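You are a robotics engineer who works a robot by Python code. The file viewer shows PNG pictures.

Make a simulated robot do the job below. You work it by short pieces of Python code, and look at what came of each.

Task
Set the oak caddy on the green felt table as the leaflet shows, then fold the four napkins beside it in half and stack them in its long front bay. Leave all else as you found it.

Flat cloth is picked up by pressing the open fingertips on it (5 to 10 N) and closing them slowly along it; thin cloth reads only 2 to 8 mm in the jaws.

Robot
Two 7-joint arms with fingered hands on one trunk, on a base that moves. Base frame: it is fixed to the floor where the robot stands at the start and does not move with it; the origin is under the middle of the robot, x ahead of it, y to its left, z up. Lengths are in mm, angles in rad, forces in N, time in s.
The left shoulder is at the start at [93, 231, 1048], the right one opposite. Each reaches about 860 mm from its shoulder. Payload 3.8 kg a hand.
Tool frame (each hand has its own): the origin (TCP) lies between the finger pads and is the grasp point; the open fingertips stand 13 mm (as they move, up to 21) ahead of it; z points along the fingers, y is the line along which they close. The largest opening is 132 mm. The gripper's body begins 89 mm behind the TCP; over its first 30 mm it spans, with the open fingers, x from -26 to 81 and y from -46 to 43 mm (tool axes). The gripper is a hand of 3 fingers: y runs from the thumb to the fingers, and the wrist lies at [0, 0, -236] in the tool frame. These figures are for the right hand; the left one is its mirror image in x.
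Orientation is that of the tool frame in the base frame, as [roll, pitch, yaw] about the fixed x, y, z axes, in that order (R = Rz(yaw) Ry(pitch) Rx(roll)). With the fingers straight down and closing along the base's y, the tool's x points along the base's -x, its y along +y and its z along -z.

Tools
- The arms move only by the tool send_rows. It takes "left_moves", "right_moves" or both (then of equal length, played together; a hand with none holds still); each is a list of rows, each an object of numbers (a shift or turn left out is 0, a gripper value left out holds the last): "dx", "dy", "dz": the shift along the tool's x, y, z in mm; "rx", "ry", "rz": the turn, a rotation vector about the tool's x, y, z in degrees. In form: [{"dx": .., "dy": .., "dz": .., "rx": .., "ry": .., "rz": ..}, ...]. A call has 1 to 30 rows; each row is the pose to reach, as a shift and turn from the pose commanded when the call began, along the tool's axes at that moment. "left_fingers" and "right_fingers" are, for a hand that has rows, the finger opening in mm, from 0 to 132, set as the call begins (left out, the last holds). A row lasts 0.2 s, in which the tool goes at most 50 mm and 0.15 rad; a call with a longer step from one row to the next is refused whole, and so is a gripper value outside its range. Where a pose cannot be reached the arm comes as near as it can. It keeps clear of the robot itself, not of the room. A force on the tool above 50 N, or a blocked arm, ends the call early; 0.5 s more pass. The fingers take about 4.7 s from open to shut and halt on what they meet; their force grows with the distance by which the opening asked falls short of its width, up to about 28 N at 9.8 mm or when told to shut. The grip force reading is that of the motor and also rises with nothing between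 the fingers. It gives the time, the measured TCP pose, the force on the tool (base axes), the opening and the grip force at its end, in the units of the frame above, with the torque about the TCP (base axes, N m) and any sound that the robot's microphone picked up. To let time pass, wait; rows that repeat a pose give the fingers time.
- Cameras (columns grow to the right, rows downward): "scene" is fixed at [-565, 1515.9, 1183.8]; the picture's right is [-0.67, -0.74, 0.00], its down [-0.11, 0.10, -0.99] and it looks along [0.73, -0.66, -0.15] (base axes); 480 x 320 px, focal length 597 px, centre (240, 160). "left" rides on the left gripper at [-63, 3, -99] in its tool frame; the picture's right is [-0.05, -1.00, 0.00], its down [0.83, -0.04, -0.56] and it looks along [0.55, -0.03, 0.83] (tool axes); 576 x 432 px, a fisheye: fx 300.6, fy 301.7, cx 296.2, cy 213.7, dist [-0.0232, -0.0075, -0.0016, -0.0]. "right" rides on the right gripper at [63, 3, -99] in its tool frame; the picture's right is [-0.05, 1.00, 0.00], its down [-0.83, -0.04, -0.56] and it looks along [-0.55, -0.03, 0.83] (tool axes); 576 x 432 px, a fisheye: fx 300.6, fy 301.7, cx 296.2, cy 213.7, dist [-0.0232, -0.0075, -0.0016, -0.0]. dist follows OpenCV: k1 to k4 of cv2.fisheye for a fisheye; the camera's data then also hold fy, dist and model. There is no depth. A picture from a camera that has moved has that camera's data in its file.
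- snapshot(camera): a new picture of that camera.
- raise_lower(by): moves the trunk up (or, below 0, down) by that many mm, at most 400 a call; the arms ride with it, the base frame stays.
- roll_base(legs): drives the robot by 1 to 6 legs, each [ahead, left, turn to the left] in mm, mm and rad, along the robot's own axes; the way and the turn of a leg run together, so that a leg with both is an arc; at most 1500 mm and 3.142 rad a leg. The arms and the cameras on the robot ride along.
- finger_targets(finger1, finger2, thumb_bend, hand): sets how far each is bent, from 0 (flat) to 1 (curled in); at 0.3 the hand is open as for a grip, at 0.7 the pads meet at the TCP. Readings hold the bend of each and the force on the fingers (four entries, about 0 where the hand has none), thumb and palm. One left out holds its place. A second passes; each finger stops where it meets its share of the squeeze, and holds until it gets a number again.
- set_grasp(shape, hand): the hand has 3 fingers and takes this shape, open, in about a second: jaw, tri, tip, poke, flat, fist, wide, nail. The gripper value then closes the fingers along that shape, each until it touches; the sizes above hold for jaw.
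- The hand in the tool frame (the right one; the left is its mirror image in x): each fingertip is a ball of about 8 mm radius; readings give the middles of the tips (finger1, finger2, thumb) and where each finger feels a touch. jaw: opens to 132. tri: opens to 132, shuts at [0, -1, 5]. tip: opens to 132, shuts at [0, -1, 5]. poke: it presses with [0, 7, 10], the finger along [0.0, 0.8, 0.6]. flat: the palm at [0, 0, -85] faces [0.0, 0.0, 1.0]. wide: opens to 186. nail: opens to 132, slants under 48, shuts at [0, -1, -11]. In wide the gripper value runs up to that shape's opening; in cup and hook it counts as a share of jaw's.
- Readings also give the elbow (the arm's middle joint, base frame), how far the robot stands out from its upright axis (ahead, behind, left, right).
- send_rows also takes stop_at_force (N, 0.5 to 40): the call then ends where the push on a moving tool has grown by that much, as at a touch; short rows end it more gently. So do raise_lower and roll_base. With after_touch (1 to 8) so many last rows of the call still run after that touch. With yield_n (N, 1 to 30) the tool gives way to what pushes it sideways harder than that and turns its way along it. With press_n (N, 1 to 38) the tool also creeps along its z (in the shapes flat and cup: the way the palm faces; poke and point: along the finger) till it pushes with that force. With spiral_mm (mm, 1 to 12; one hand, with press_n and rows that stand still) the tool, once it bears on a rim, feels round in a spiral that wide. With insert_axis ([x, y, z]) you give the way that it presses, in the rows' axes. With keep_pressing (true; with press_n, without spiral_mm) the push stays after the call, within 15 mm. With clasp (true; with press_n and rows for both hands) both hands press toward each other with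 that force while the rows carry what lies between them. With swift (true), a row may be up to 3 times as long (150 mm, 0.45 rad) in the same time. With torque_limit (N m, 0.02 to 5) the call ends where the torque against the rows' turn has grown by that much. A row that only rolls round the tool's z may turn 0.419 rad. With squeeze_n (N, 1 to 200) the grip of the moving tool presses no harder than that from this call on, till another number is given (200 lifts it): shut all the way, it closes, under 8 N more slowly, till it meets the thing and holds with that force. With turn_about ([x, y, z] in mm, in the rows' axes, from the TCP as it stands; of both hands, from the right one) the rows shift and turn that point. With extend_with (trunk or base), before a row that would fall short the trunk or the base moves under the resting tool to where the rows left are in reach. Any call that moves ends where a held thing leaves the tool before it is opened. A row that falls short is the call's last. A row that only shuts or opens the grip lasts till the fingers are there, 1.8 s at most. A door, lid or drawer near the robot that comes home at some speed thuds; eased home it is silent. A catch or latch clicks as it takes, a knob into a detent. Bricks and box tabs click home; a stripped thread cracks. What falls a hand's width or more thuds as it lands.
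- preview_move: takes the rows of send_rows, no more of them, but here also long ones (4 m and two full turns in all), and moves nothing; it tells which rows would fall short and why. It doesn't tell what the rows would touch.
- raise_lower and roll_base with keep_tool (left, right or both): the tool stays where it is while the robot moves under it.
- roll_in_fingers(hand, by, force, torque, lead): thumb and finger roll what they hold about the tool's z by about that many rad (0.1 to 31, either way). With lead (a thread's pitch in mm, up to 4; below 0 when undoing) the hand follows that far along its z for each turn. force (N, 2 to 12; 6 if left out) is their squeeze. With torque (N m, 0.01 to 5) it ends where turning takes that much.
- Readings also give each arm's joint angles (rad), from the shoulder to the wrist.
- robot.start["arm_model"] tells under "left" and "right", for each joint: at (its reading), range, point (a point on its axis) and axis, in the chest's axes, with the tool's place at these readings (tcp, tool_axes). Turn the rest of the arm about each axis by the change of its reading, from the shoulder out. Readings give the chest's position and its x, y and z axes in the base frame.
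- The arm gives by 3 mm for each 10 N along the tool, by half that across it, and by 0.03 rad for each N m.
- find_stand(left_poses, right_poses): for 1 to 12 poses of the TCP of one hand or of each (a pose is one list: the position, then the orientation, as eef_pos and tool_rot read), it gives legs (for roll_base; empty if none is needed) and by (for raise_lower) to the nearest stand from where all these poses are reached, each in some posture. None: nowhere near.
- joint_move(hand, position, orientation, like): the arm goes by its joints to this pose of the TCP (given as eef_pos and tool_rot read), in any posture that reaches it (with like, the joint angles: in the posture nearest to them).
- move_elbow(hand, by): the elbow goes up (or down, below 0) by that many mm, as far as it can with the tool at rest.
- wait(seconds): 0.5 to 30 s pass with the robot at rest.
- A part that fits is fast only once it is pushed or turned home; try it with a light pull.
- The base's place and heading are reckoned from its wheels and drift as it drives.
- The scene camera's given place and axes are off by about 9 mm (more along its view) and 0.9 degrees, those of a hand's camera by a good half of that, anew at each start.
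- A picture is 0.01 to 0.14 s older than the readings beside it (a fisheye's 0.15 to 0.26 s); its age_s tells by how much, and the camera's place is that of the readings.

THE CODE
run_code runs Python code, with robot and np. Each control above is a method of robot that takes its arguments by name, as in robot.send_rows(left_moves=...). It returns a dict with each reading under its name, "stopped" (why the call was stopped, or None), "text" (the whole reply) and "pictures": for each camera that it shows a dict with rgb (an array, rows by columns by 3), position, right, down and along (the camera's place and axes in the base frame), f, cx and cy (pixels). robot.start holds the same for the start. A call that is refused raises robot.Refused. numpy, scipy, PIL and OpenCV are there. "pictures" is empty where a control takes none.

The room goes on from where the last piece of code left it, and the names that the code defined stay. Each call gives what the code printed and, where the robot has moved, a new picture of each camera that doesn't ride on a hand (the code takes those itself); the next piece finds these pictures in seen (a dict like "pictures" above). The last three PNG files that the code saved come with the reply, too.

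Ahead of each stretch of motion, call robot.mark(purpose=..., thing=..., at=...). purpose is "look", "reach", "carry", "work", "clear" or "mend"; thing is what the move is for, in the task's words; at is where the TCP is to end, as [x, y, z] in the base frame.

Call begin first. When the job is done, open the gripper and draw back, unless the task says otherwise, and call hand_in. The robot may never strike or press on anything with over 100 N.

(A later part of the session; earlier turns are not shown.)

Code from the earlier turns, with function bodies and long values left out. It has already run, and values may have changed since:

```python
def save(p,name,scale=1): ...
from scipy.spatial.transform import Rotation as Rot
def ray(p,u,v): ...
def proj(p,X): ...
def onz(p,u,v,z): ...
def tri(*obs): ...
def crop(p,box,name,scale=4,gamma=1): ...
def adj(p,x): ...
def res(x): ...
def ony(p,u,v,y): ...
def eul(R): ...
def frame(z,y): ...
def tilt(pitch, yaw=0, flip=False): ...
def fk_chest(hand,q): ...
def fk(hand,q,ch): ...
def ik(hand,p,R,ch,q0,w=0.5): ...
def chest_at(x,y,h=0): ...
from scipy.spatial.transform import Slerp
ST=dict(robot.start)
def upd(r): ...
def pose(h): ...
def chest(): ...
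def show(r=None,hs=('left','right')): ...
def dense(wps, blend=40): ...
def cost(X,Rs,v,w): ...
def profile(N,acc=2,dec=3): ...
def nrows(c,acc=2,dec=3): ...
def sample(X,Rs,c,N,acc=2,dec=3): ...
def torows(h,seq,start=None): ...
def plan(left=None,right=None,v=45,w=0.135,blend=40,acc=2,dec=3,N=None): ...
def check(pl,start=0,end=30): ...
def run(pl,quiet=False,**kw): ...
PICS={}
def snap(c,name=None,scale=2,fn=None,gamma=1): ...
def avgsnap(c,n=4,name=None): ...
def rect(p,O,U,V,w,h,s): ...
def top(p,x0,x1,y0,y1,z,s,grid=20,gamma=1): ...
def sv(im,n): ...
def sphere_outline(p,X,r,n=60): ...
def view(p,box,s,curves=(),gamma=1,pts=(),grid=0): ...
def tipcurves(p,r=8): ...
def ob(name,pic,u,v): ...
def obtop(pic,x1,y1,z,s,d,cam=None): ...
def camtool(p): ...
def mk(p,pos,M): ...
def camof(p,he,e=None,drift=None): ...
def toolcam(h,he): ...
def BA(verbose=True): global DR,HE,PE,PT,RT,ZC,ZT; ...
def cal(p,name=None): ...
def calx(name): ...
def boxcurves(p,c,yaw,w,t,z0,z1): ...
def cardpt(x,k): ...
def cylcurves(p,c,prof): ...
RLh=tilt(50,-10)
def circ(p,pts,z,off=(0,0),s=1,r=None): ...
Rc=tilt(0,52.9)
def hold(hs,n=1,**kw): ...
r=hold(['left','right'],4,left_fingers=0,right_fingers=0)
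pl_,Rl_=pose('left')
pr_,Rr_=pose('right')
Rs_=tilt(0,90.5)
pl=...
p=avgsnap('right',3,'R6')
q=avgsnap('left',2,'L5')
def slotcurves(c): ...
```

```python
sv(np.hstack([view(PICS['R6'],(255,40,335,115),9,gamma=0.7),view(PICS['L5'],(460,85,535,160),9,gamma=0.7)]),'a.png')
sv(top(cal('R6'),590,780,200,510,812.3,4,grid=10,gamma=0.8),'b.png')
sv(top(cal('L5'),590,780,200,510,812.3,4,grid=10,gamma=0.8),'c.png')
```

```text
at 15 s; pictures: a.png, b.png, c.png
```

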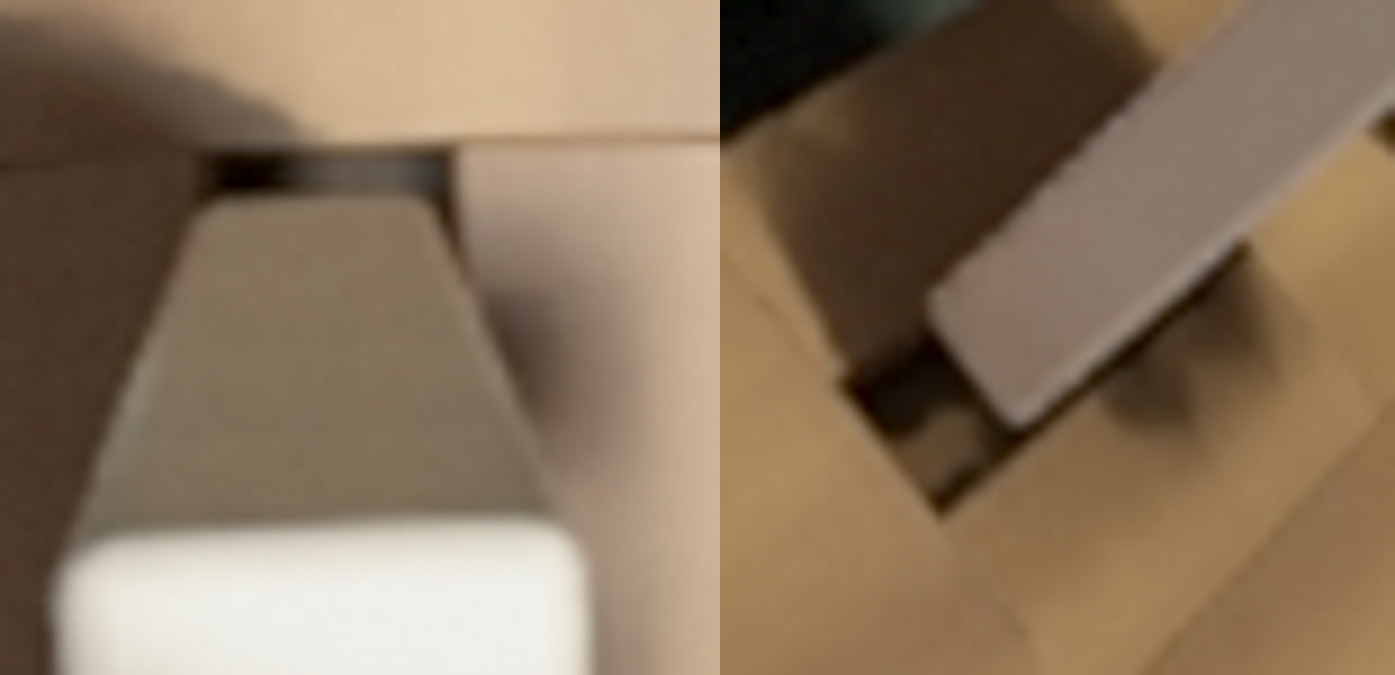

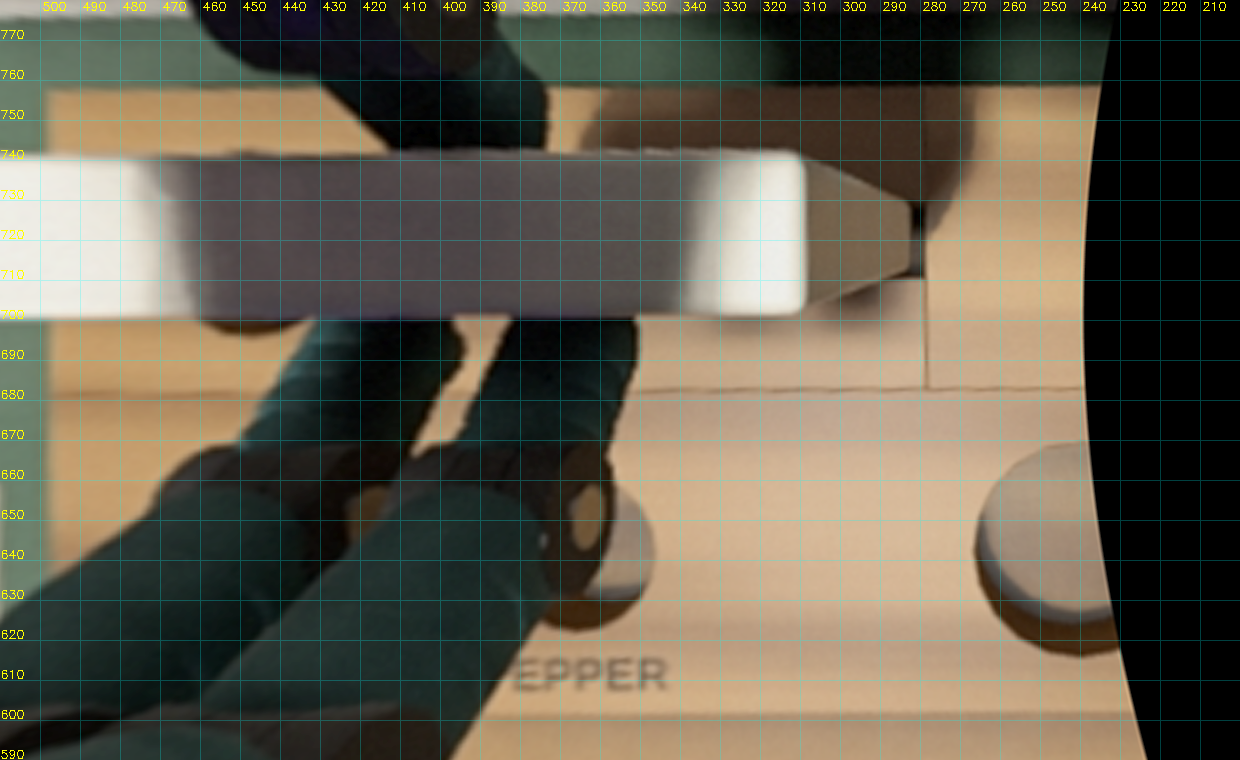

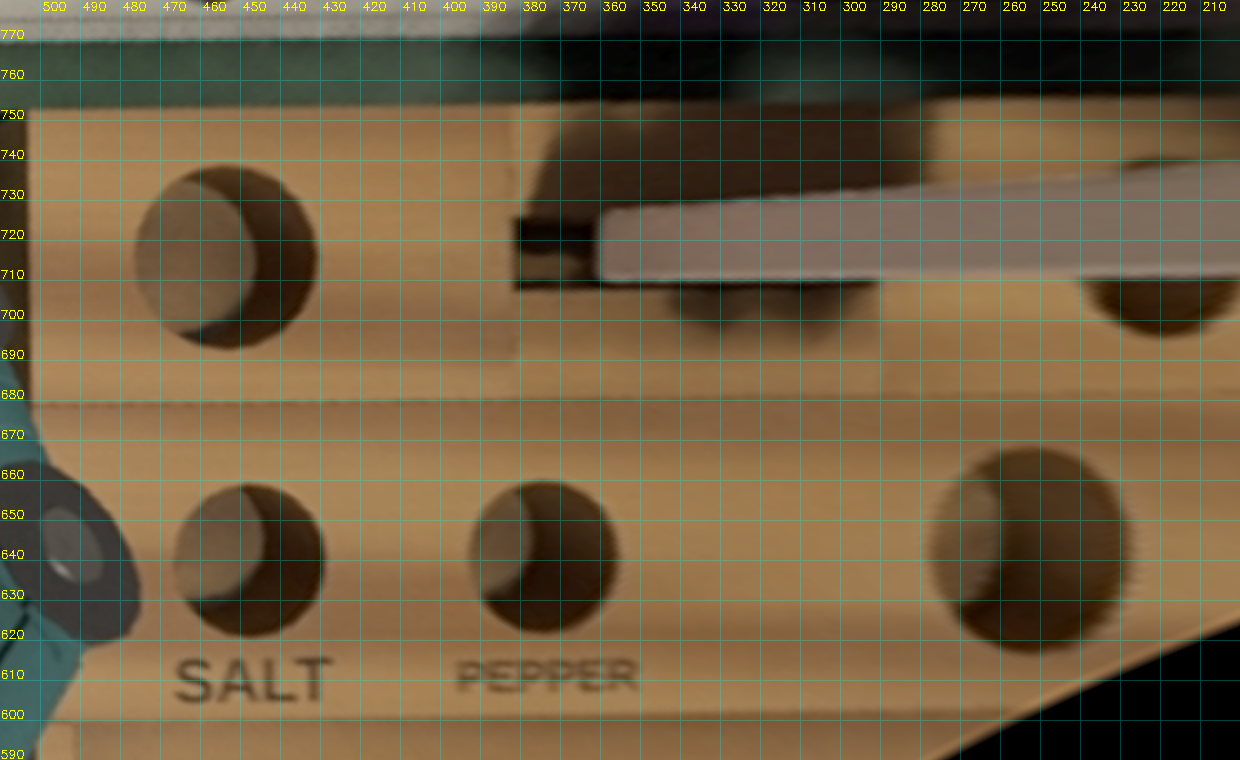

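```python
def lower(h,dz,dxy=(0,0),step=5,f=5,R=None,**kw):
    p,R0_=pose(h);n=int(np.ceil(abs(dz)/step));seq=[]
    for i in range(1,n+1):
        k=min(1,i/2)
        Ri=R0_ if R is None else Slerp([0,1],Rot.from_matrix([R0_,R]))(k).as_matrix()
        seq.append((p+[dxy[0]*k,dxy[1]*k,-dz*i/n],Ri))
    return run({h:seq},stop_at_force=f,**kw)
robot.mark(purpose='carry',thing='table number card into its slot',at=[716,326,886])
r=lower('right',38,(-0.4,0),f=4)
p=avgsnap('right',2,'R7');q=avgsnap('left',2,'L6')
sv(view(p,(100,0,500,432),2,gamma=0.7),'a.png')
sv(view(q,(376,0,576,250),4,gamma=0.8),'b.png')
```

```text
t 17.6 stopped: stopped in row 8 (right hand): the force on the tool changed by as much as was asked; the commanded pose now lies on the row's line, as far along as the tool got
  right [715.6 325.3 883.9] [-3.138, 0.0, -1.562] F [-0.2, 0.5, 0.5] M [-0.01, -0.05, 0.0] w 14.1 gf 13.4 q [ 2.28  0.35 -1.29  1.15  1.7  -1.66 -1.84]
  | right joints allow a turn about the tool's z of: [4.887, -1.047]
  | robot x, y, heading: [202.6, 204.9, -0.005]
  | chest position: [251.7, 203.4, 1029.5]
  | stopped in row 8 (right hand): the force on the tool changed by as much as was asked; the commanded pose now lies on the row's line, as far along as the tool got
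at 18 s; pictures: scene, a.png, b.png
```

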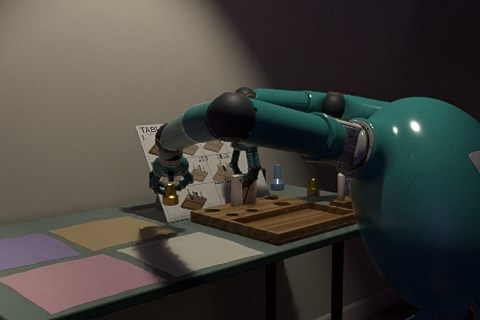

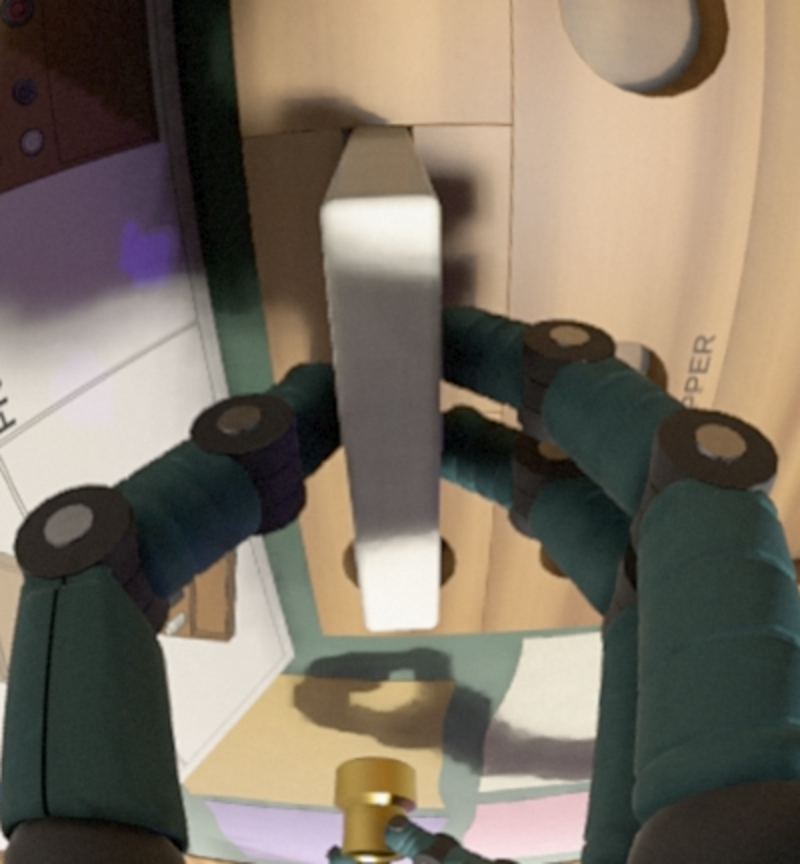

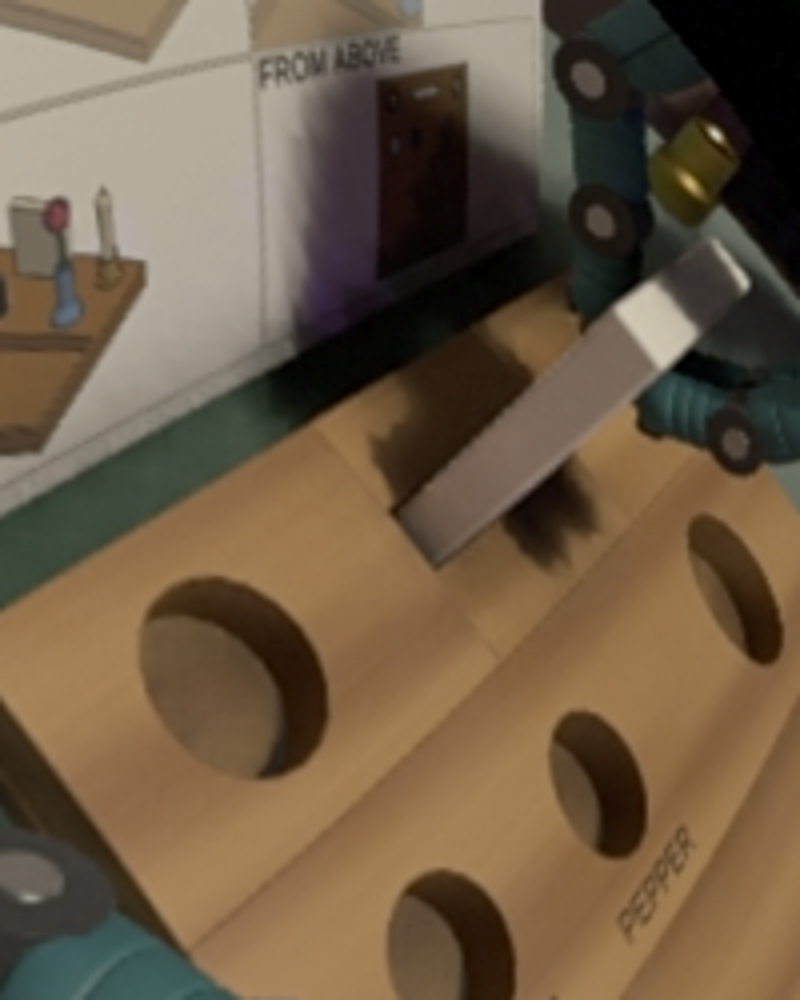

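```python
def pad(pl,h,n):
    # the hand h waits n rows (for its fingers), the other path is resampled by the caller
    p,R=pose(h);return [(p,R)]*n+pl[h]
pl_,Rl_=pose('left');pr_,Rr_=pose('right')
Rh=tilt(0,20);RLp=tilt(50,-40)
a=plan(right=[(pr_+[0,0,62],Rr_),([740,200,950],tilt(0,62)),([772.7,-55.3,925],Rh),([772.7,-55.3,885],Rh)],blend=[25,100,35])
seqR=pad(a,'right',3)
hb=np.array([716,449,0.])
b=plan(left=[(hb+[-3,3,872],RLp)],N=len(seqR))
pl={'left':b['left'],'right':seqR};check(pl)
robot.mark(purpose='reach',thing='right candle holder (right hand lets go of the card; left hand carries its holder to the hole)',at=[772.7,-55.3,885])
run(pl,right_fingers=64)
p=avgsnap('right',3,'R8');q=avgsnap('left',3,'L7')
sv(view(p,(0,0,576,432),2,cylcurves(cal(p),[772.7,-55.3],[(21.5,799.5),(16.0,833)]),0.7),'a.png')
sv(view(q,(0,0,576,432),2,cylcurves(cal(q),PT['C_hBL'],[(23,812.3)]),0.8),'b.png')
sv(top(cal('L7'),590,780,300,530,812.3,5,grid=10,gamma=0.8),'c.png')
```

```text
rows 17 preview: every row is in reach
left fingertips at the last pose, as now bent (base frame): [[736.0, 461.0, 878.0], [724.0, 470.0, 860.0], [702.0, 434.0, 870.0]]
right fingertips at the last pose, as now bent (base frame): [[757.0, -46.0, 880.0], [779.0, -38.0, 880.0], [778.0, -68.0, 882.0]]
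t 22.0 stopped: None
  left [713.3 451.4 872.3] [-3.137, 0.869, 2.449] F [0.3, 0.0, -3.0] M [0.05, 0.08, -0.03] w 26.0 gf 13.7 q [ 2.    1.95 -1.65  2.31 -1.65  0.4  -1.36]
  right [773.2 -54.9 885.4] [3.141, -0.002, -2.793] F [0.0, -0.1, -0.1] M [0.02, 0.0, 0.0] w 63.1 gf 0.2 q [ 2.05  1.27 -1.28  1.56  1.74 -1.66 -1.15]
  | left joints allow a turn about the tool's z of: [1.571, -4.363]
  | right joints allow a turn about the tool's z of: [4.189, -1.745]
  | robot x, y, heading: [202.6, 204.9, -0.005]
  | chest position: [251.7, 203.4, 1029.9]
at 22 s; pictures: scene, a.png, b.png, c.png
```

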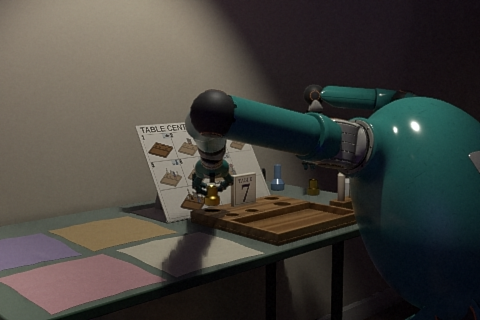

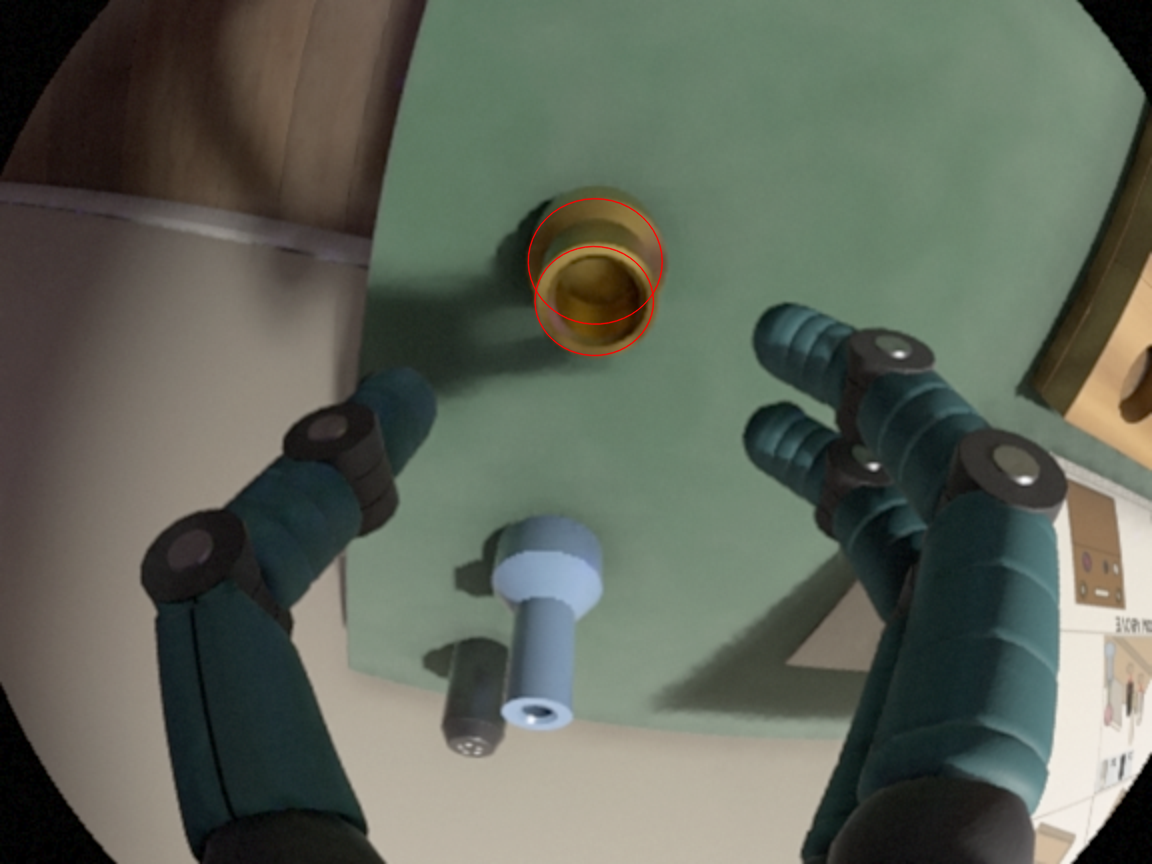

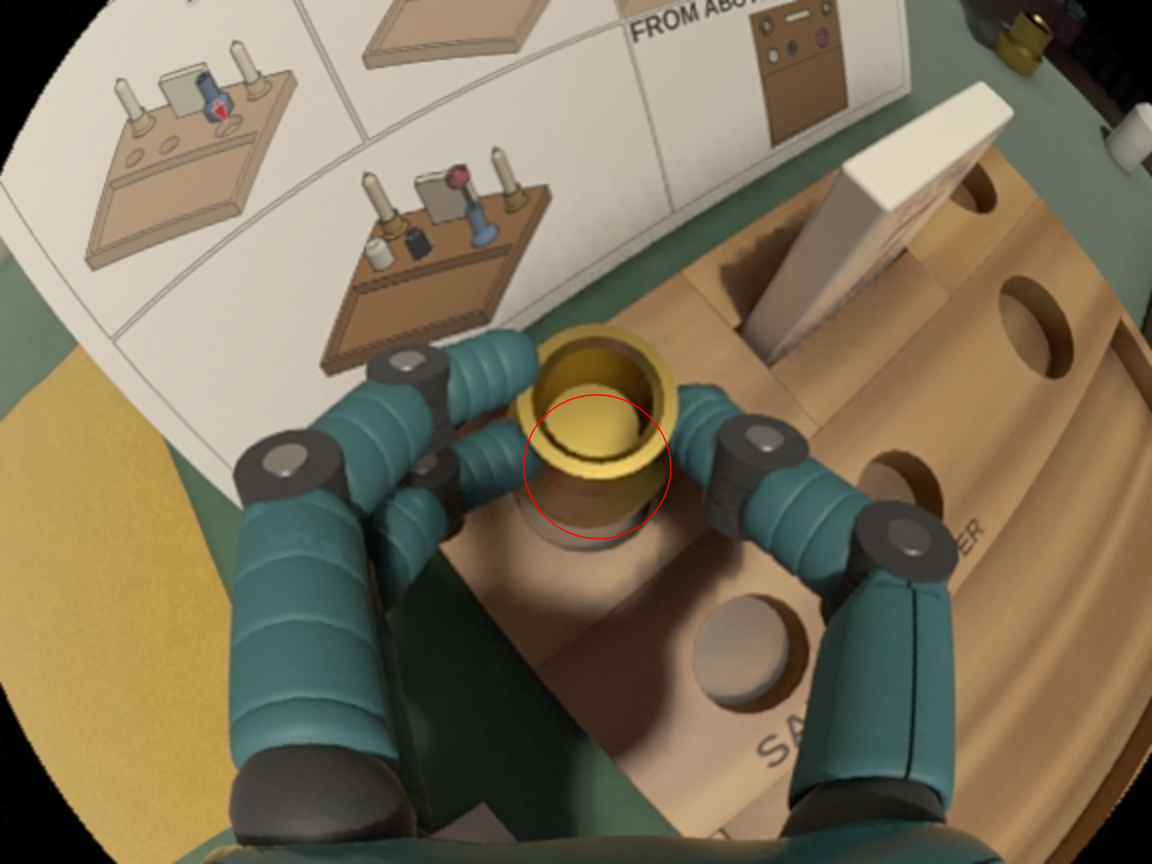

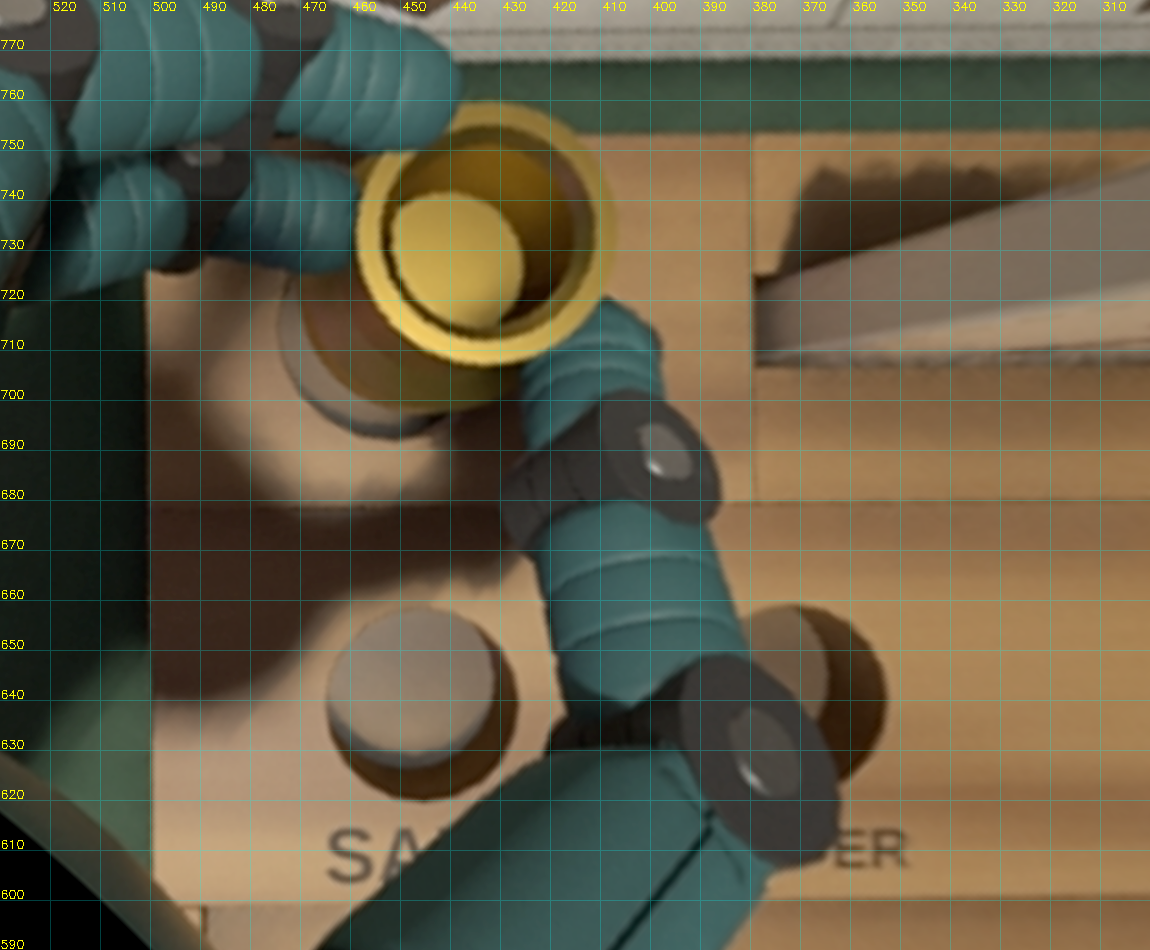

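```python
sv(np.hstack([view(PICS[n],(245,150,350,285),6.5,gamma=0.6) for n in('L4','L7')]),'a.png')
sv(np.hstack([view(PICS['R7'],(255,365,320,432),9,gamma=0.7),view(seen['scene'],(195,170,235,222),11.6,gamma=0.6)[:603]]),'b.png')
print(cal('L7')['position'],cal('L4')['position'])
```

```text
[689.71 479.4  994.53] [966.78 643.96 944.93]
at 22 s; pictures: a.png, b.png
```

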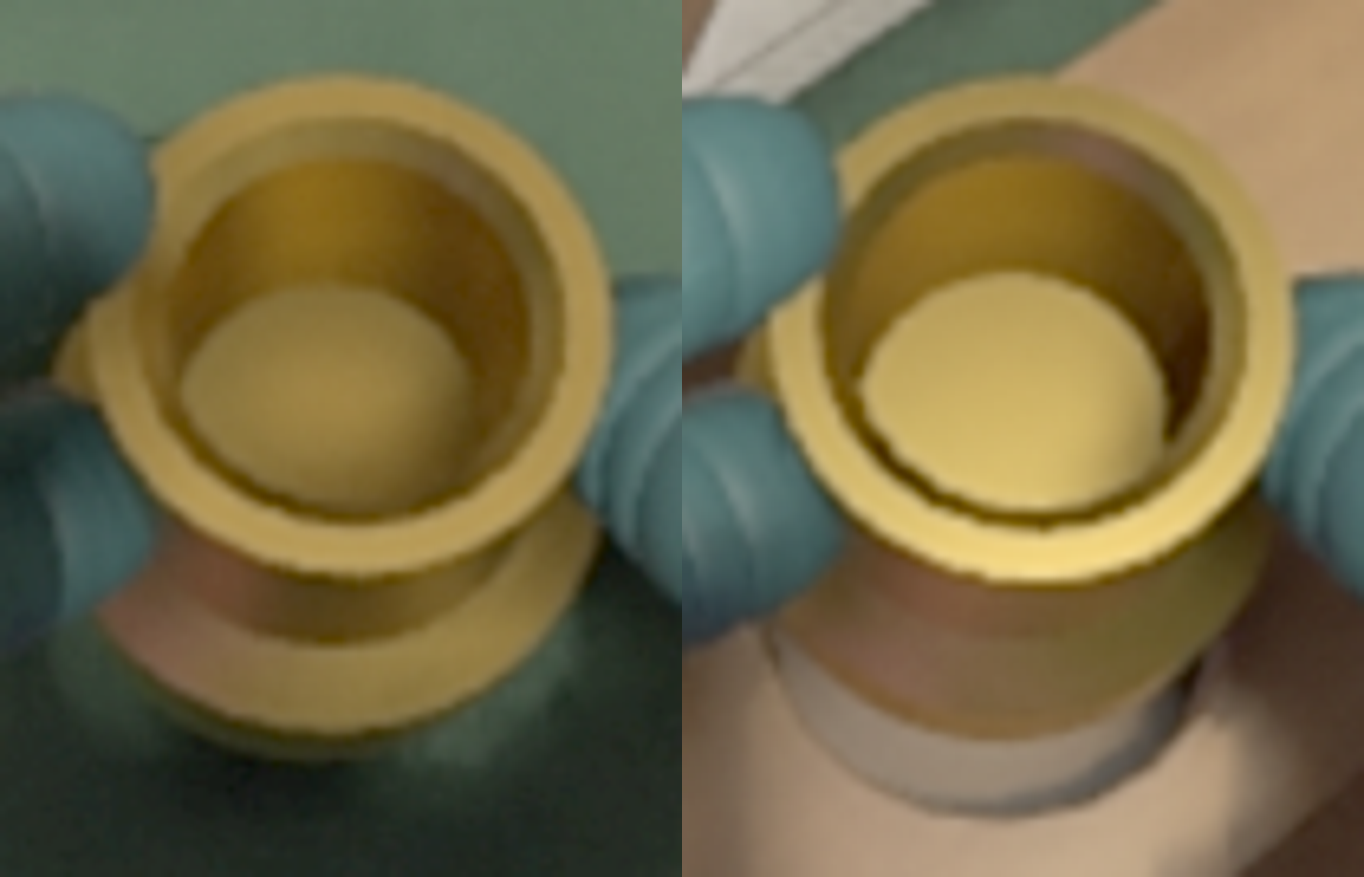

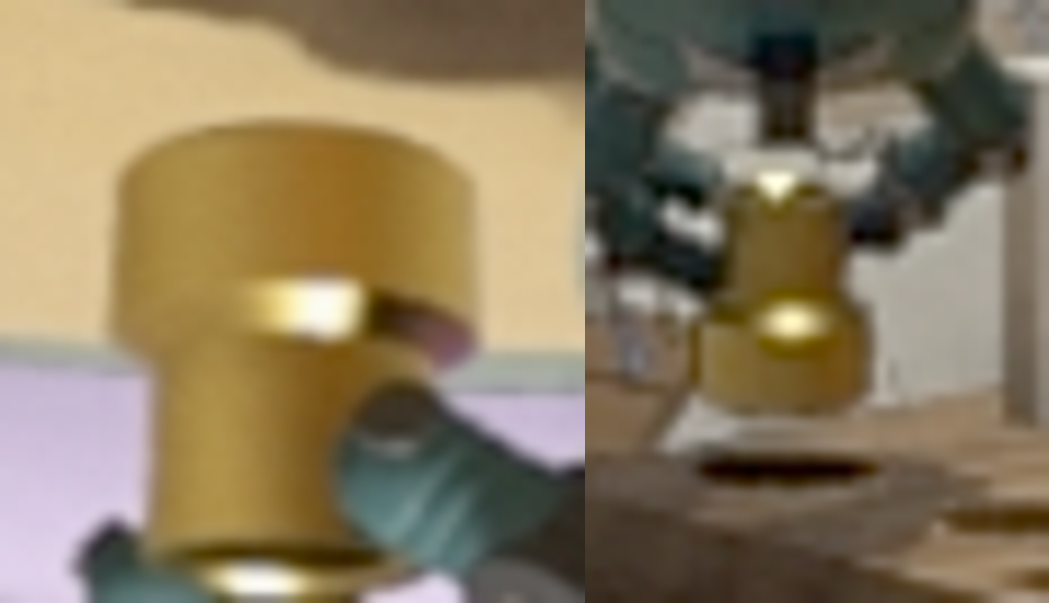

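```python
c=cal('L4');o=(245,150)
print('L4 top',circ(c,[(355,72),(612,320),(350,578),(90,335),(530,140),(170,505),(540,500)],832,o,6.5))
print('L4 basetop',circ(c,[(100,610),(200,700),(325,733),(480,690),(598,535),(55,380)],799,o,6.5))
print('L4 bottom',circ(c,[(130,675),(230,742),(320,762),(430,737)],779.5,o,6.5,21.5))
c=cal('L7');o=(245-682/6.5,150);dz=872.3-822.7
print('L7 top',circ(c,[(1035,74),(1296,320),(1030,583),(770,335),(1212,140),(852,510),(1222,505)],832+dz,o,6.5))
print('L7 bottom',circ(c,[(800,655),(900,718),(1010,740),(1130,708)],779.5+dz,o,6.5,21.5))
print('L7 hole',circ(c,[(765,640),(815,735),(900,795),(1005,816),(1120,783),(1200,690)],812.3,o,6.5))
print('L7 hole',circ(c,[(765,640),(815,735),(900,795),(1005,816),(1120,783),(1200,690)],812.3,o,6.5,23))
print('R holder',circ(cal('R8'),[(595,247),(535,301),(654,301),(595,355)],833,(0,0),2))
```

```text
L4 top [1005.98  632.14   16.37    0.22]
L4 basetop [1006.69  632.1    22.06    0.27]
L4 bottom [1006.07  632.22   15.      0.18]
L7 top [716.94 450.25  16.41   0.21]
L7 bottom [718.62 449.73  15.     0.42]
L7 hole [715.11 452.    22.32   0.25]
L7 hole [715.72 451.39  15.     0.5 ]
R holder [772.76 -55.08  15.97   0.11]
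at 22 s; pictures: none, as the robot has not moved
```

```python
def lin(h,p1,R1,n,start=None):
    p0,R0_=start or pose(h);sl=Slerp([0,1],Rot.from_matrix([R0_,R1]))
    return [(p0+(np.array(p1)-p0)*k,sl(k).as_matrix()) for k in np.arange(1,n+1)/n]
def upright(h,bot,top_):
    # tool pose offset that makes the held thing upright, turning about its foot
    p,R=pose(h);a=np.array(top_)-np.array(bot);a/=np.linalg.norm(a)
    Q=Rot.from_rotvec(np.cross(a,[0,0,1.])).as_matrix()
    return np.array(bot)+Q@(p-np.array(bot)),Q@R
pu,Ru=upright('left',[718.6,449.7,829],[717.2,450.15,882])
tL=pu+[-3.3,1.8,-13]
Rh=pose('right')[1]
tR=np.array([772.8,-55.1,824.5])-1.1*Rh[:,1]
pl=plan(left=[(tL+[0,0,6],Ru),(tL,Ru)],right=[(tR,Rh)],v=25,blend=5)
robot.mark(purpose='carry',thing='left candle holder into its hole (right hand reaches the right holder)',at=list(tL-[0,0,25]))
run(pl,right_fingers=48)
print(tL,tR)
q=avgsnap('left',2,'L8');p=avgsnap('right',2,'R9')
sv(view(q,(245,150,350,285),6.5,gamma=0.6),'a.png')
sv(view(p,(150,80,450,330),3,cylcurves(cal(p),[772.8,-55.1],[(21.5,799.5),(16.0,833)]),0.7),'b.png')
sv(top(cal('L8'),590,780,300,530,812.3,5,grid=10,gamma=0.8),'c.png')
```

```text
t 23.5 stopped: None
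  left [710.9 453.  859.2] [-3.124, 0.845, 2.456] F [0.1, -0.3, -2.9] M [0.09, 0.07, 0.01] w 26.0 gf 14.1 q [ 1.98  1.93 -1.66  2.3  -1.67  0.4  -1.36]
  right [773.4 -56.2 824.5] [-3.14, -0.002, -2.793] F [-0.4, 0.0, 0.4] M [0.01, -0.05, 0.01] w 48.4 gf 0.0 q [ 1.96  1.26 -1.32  1.59  1.68 -1.53 -1.14]
  | left joints allow a turn about the tool's z of: [1.571, -4.363]
  | right joints allow a turn about the tool's z of: [4.189, -1.745]
  | robot x, y, heading: [202.6, 204.8, -0.005]
  | chest position: [251.6, 203.3, 1030.3]
[711.15 452.83 859.44] [773.18 -56.13 824.5 ]
at 23 s; pictures: scene, a.png, b.png, c.png
```

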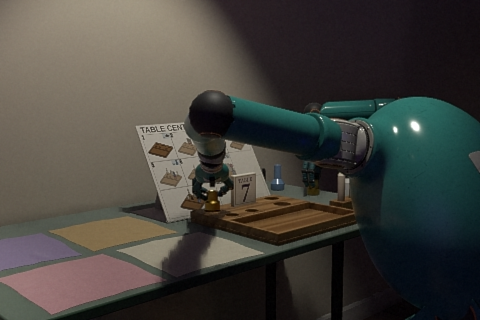

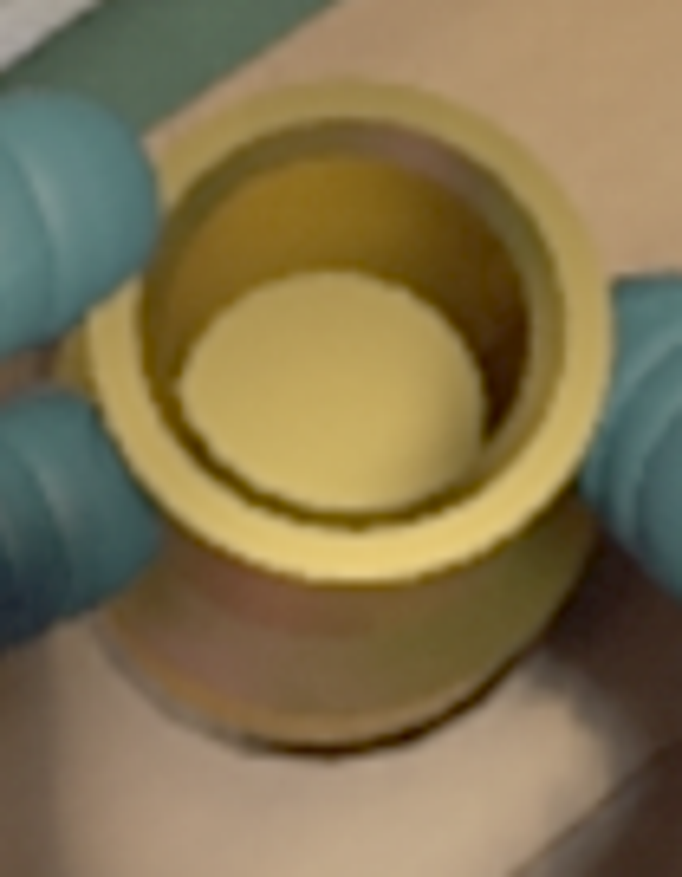

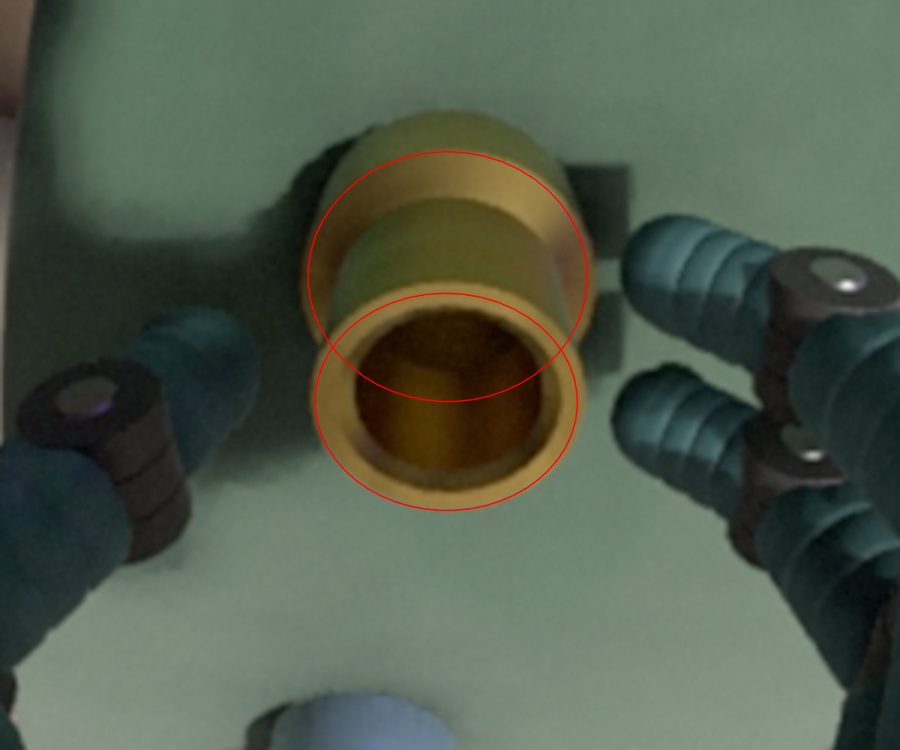

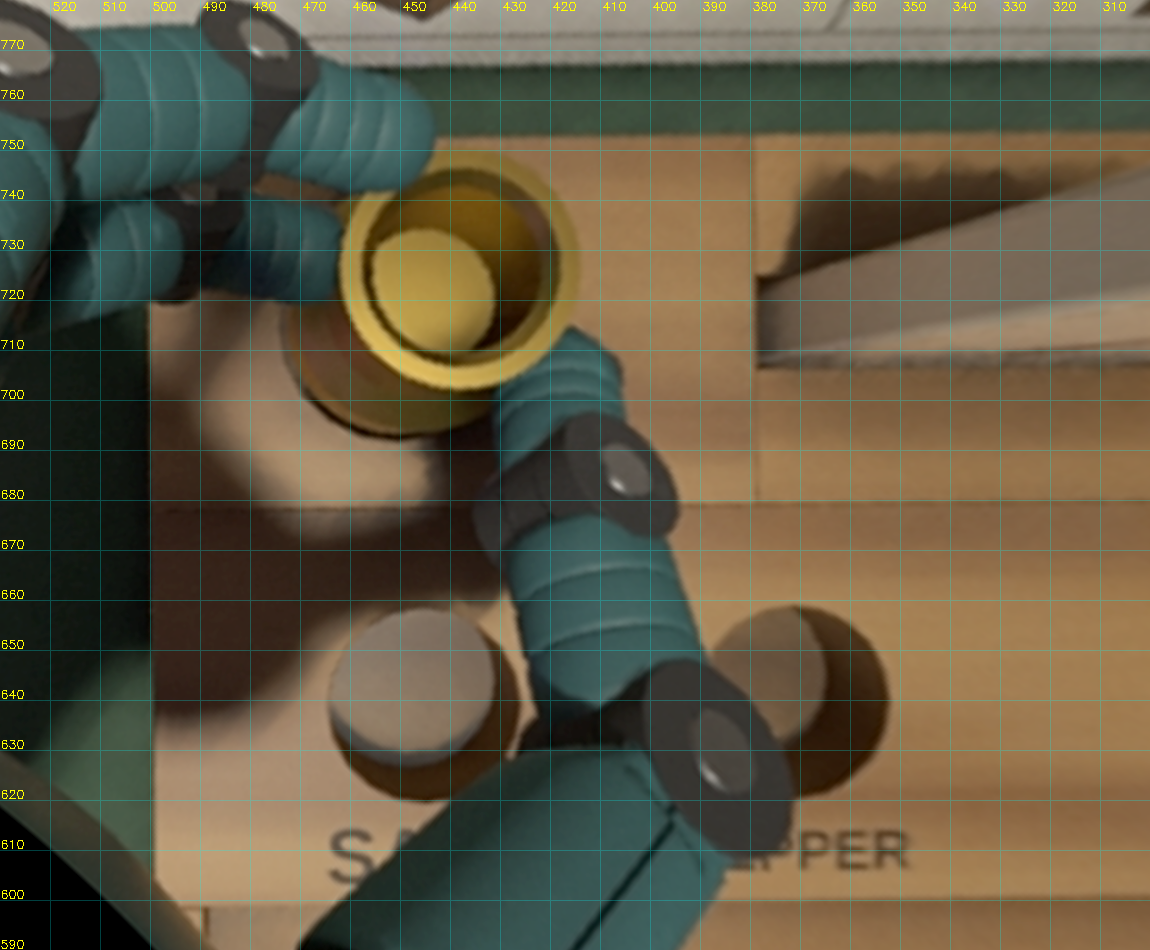

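```python
pl_,Rl_=pose('left');pr_,Rr_=pose('right')
pl={'left':lin('left',pl_+[0,-0.4,-30],Rl_,6),'right':[(pr_,Rr_)]*6}
robot.mark(purpose='carry',thing='left candle holder into its hole (right hand grips the right holder)',at=[711,453,834])
r=run(pl,right_fingers=0,stop_at_force=5)
print(ST['right_fingertips'],ST['right_finger forces'],ST['left_finger forces'])
q=avgsnap('left',2,'L9');p=avgsnap('right',2,'R10')
sv(view(q,(150,80,450,330),3,gamma=0.7),'a.png')
sv(view(p,(150,80,450,330),3,cylcurves(cal(p),[772.8,-55.1],[(21.5,799.5),(16.0,833)]),0.7),'b.png')
```

```text
t 25.3 stopped: stopped in row 6 (left hand): the force on the tool changed by as much as was asked; the commanded pose now lies on the row's line, as far along as the tool got
  left [711.5 452.3 835.6] [-3.126, 0.845, 2.456] F [-0.1, -0.3, -1.1] M [0.1, 0.08, 0.02] w 26.0 gf 14.1 q [ 1.92  1.9  -1.68  2.29 -1.8   0.34 -1.27]
  right [773.3 -56.2 824.6] [-3.14, -0.002, -2.793] F [-0.1, 0.0, 0.3] M [0.05, -0.04, 0.01] w 25.3 gf 10.0 q [ 1.96  1.26 -1.32  1.59  1.68 -1.53 -1.14]
  | left joints allow a turn about the tool's z of: [1.745, -4.189]
  | right joints allow a turn about the tool's z of: [4.189, -1.745]
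  | robot x, y, heading: [202.6, 204.8, -0.005]
  | chest position: [251.5, 203.3, 1030.2]
  | stopped in row 6 (left hand): the force on the tool changed by as much as was asked; the commanded pose now lies on the row's line, as far along as the tool got
[[11.8, 21.6, 4.8], [-12.4, 20.0, 5.0], [0.0, -20.5, 4.4]] [5.2, 4.1, 0.1, 0.1, 9.0, 0.0] [7.4, 5.8, 0.0, 0.0, 12.9, 0.0]
at 25 s; pictures: scene, a.png, b.png
```

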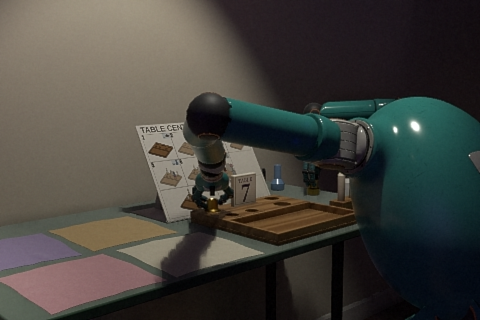

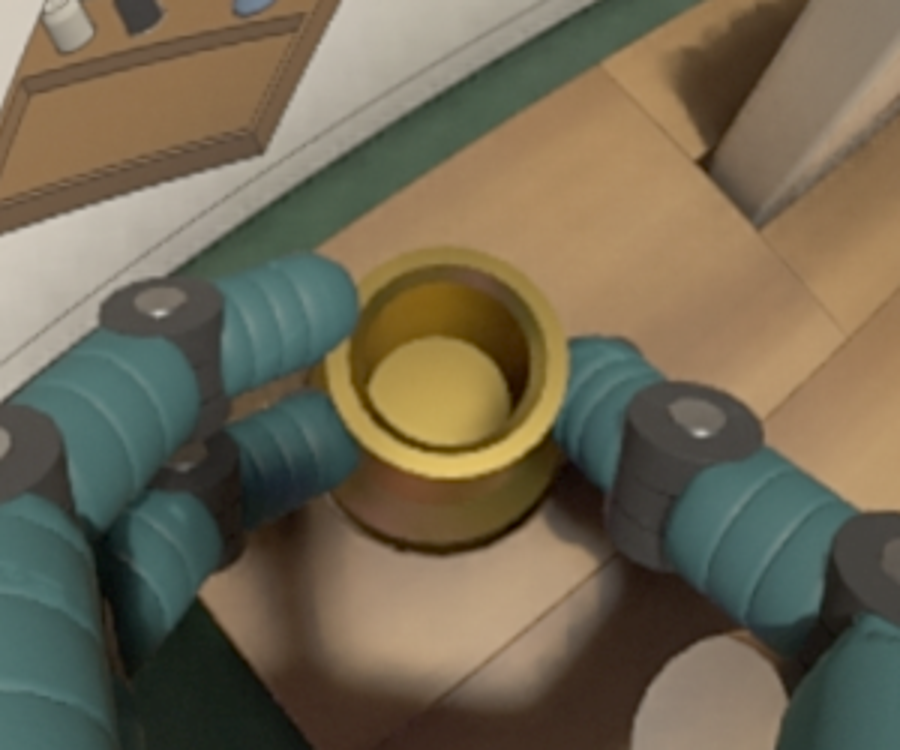

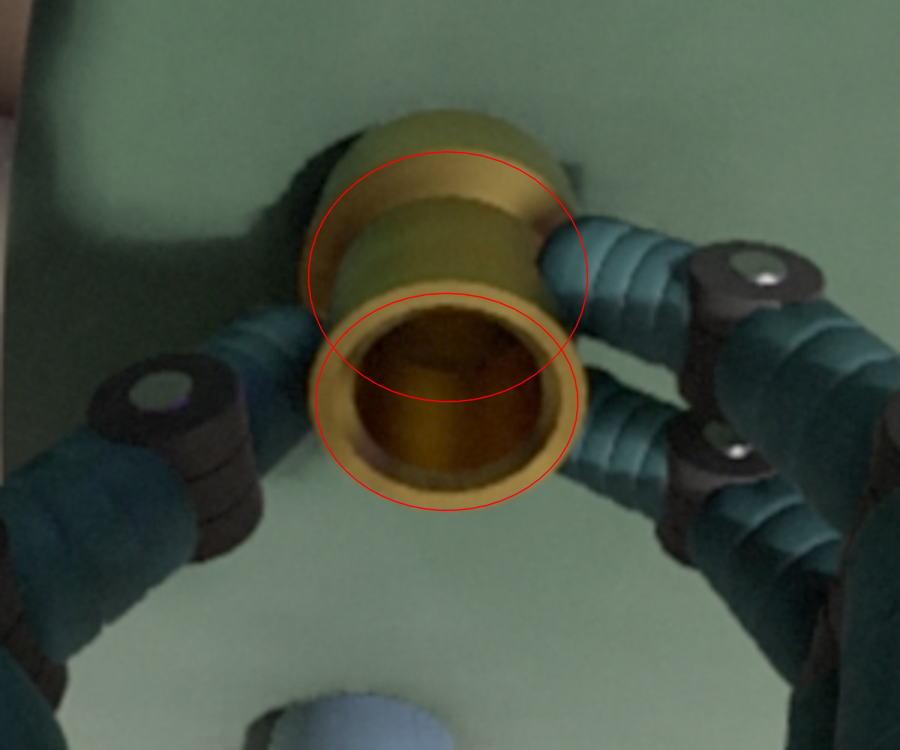

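```python
def segd(a,b,c,d):
    t=np.linspace(0,1,15)[:,None];A=a+(b-a)*t;B=c+(d-c)*t
    return np.linalg.norm(A[:,None]-B[None],axis=2).min()
def armsegs(h,q,ch):
    p,R,pts=fk(h,q,ch);sx=1 if h=='right' else -1
    return [(pts[1],pts[3]),(pts[3],pts[5]),(pts[5],p-60*R[:,2]),(p-100*R[:,2],p-100*R[:,2]+sx*55*R[:,0])]
def simulate(pl,every=1):
    ch=chest();q={h:np.array(ST[h+'_joint angles']) for h in('left','right')};N=len(list(pl.values())[0])
    for i in range(N):
        s=''
        for h in pl:
            q[h],e=ik(h,*pl[h][i],ch,q[h]);pts=fk(h,q[h],ch)[2]
            s+=' %s %s e%.0f elb%s q%s'%(h[0],pl[h][i][0].round(),e,pts[3].round(),q[h].round(1))
        d=min(segd(*a,*b) for a in armsegs('left',q['left'],ch) for b in armsegs('right',q['right'],ch))
        if i%every==0 or i==N-1: print(i,'gap %.0f'%d,s)
pl_,Rl_=pose('left');pr_,Rr_=pose('right')
RLc=tilt(0,-55)
a=plan(left=[(pl_+[-22,18,55],Rl_),([600,380,970],tilt(20,-50)),([537.5,110,975],RLc),([537.5,91.8,945],RLc)],blend=[30,80,25])
seqL=pad(a,'left',3)
b=plan(right=[(pr_+[0,0,75],Rr_),([719.5,185,895],tilt(0,35)),([719.5,204.5,874],tilt(0,35))],N=len(seqL)-1,blend=[40,15])
pl={'left':seqL,'right':pad(b,'right',1)};check(pl);simulate(pl,2)
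```

```text
rows 18 preview: every row is in reach
left fingertips at the last pose, as now bent (base frame): [[562.0, 95.0, 940.0], [547.0, 114.0, 940.0], [520.0, 80.0, 941.0]]
right fingertips at the last pose, as now bent (base frame): [[697.0, 215.0, 869.0], [718.0, 228.0, 869.0], [731.0, 187.0, 870.0]]
0 gap 469  l [712. 452. 836.] e0 elb[ 367.  746. 1108.] q[ 1.9  1.9 -1.7  2.3 -1.8  0.3 -1.3] r [773. -56. 825.] e0 elb[ 541. -243. 1069.] q[ 2.   1.3 -1.3  1.6  1.7 -1.5 -1.1]
2 gap 469  l [712. 452. 836.] e0 elb[ 367.  746. 1108.] q[ 1.9  1.9 -1.7  2.3 -1.8  0.3 -1.3] r [773. -56. 848.] e0 elb[ 540. -242. 1078.] q[ 2.   1.3 -1.3  1.6  1.7 -1.6 -1.1]
4 gap 468  l [696. 464. 874.] e0 elb[ 331.  749. 1117.] q[ 2.   2.  -1.6  2.3 -1.5  0.4 -1.5] r [771. -46. 891.] e0 elb[ 542. -235. 1095.] q[ 2.1  1.3 -1.3  1.6  1.7 -1.7 -1.1]
6 gap 463  l [654. 434. 922.] e0 elb[ 341.  746. 1123.] q[ 2.1  2.  -1.4  2.4 -1.4  0.9 -1.4] r [761.  -2. 899.] e0 elb[ 556. -216. 1099.] q[ 2.1  1.2 -1.3  1.6  1.8 -1.7 -1.1]
8 gap 358  l [614. 385. 955.] e0 elb[ 417.  720. 1142.] q[ 2.3  1.7 -1.3  2.4 -1.2  1.2 -1.2] r [751.  43. 898.] e0 elb[ 571. -193. 1099.] q[ 2.1  1.1 -1.3  1.6  1.8 -1.7 -1. ]
10 gap 245  l [584. 310. 971.] e0 elb[ 498.  651. 1177.] q[ 2.5  1.4 -1.3  2.3 -1.2  1.4 -1. ] r [741.  88. 897.] e0 elb[ 586. -165. 1100.] q[ 2.1  1.  -1.3  1.6  1.8 -1.7 -1. ]
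12 gap 156  l [564. 226. 973.] e0 elb[ 552.  553. 1205.] q[ 2.6  1.  -1.4  2.2 -1.1  1.4 -0.8] r [731. 133. 896.] e0 elb[ 599. -134. 1100.] q[ 2.2  0.9 -1.3  1.6  1.8 -1.7 -0.9]
14 gap 115  l [545. 142. 974.] e0 elb[ 571.  448. 1218.] q[ 2.6  0.7 -1.4  1.9 -1.   1.5 -0.8] r [721. 178. 894.] e0 elb[ 609.  -98. 1100.] q[ 2.2  0.8 -1.3  1.6  1.8 -1.7 -0.9]
16 gap 100  l [538.  97. 954.] e0 elb[ 573.  394. 1209.] q[ 2.6  0.5 -1.4  1.8 -1.1  1.5 -0.8] r [720. 201. 878.] e0 elb[ 614.  -78. 1092.] q[ 2.2  0.7 -1.3  1.5  1.7 -1.6 -0.9]
17 gap 100  l [538.  92. 945.] e0 elb[ 575.  388. 1204.] q[ 2.6  0.5 -1.4  1.8 -1.1  1.4 -0.7] r [720. 204. 874.] e0 elb[ 615.  -75. 1090.] q[ 2.2  0.7 -1.3  1.5  1.7 -1.6 -0.9]
at 25 s; pictures: scene
```

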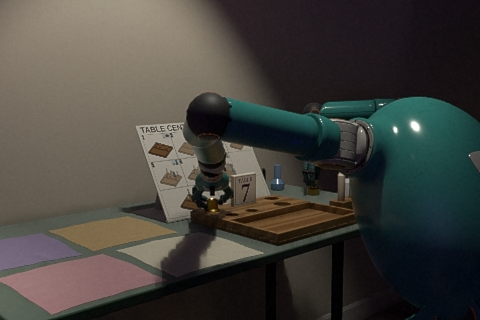

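```python
a=plan(left=[(pl_+[-22,18,55],Rl_),([610,390,960],tilt(22,-48)),([570,290,975],tilt(0,-55))],blend=[30,60])
seqL=pad(a,'left',3)
b=plan(right=[(pr_+[0,0,75],Rr_),([719.5,185,895],tilt(0,35)),([719.5,204.5,872],tilt(0,35))],N=len(seqL)-1,blend=[40,15])
pl={'left':seqL,'right':pad(b,'right',1)};check(pl)
robot.mark(purpose='carry',thing='right candle holder to its hole (left hand lets go and heads for the candles)',at=[719.5,204.5,872])
run(pl,left_fingers=54,right_fingers=0)
p=avgsnap('right',3,'R11');q=avgsnap('left',3,'L10')
sv(view(p,(150,20,450,290),4,cylcurves(cal(p),PT['C_hBR'],[(23,812.3)]),0.7),'a.png')
sv(view(q,(0,0,576,432),2,gamma=0.7),'b.png')
sv(top(cal('R11'),600,780,130,330,812.3,5,grid=10,gamma=0.8),'c.png')
```

```text
rows 14 preview: every row is in reach
left fingertips at the last pose, as now bent (base frame): [[594.0, 293.0, 970.0], [580.0, 313.0, 970.0], [552.0, 279.0, 971.0]]
right fingertips at the last pose, as now bent (base frame): [[697.0, 215.0, 867.0], [718.0, 228.0, 867.0], [731.0, 187.0, 868.0]]
t 29.6 stopped: None
  left [569.1 290.4 974.8] [3.141, 0.002, 2.18] F [-0.7, -0.3, 0.3] M [0.05, -0.11, 0.0] w 53.2 gf 0.0 q [ 2.5   1.14 -1.33  2.14 -1.03  1.59 -0.96]
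  right [719.4 204.8 872.4] [3.142, 0.003, -2.531] F [0.2, -0.1, -3.2] M [-0.01, 0.03, 0.01] w 25.1 gf 13.8 q [ 2.18  0.71 -1.3   1.54  1.72 -1.63 -0.87]
  | left joints allow a turn about the tool's z of: [2.269, -4.189]
  | right joints allow a turn about the tool's z of: [4.363, -2.094]
  | robot x, y, heading: [202.6, 204.9, -0.005]
  | chest position: [251.7, 203.6, 1029.3]
at 30 s; pictures: scene, a.png, b.png, c.png
```

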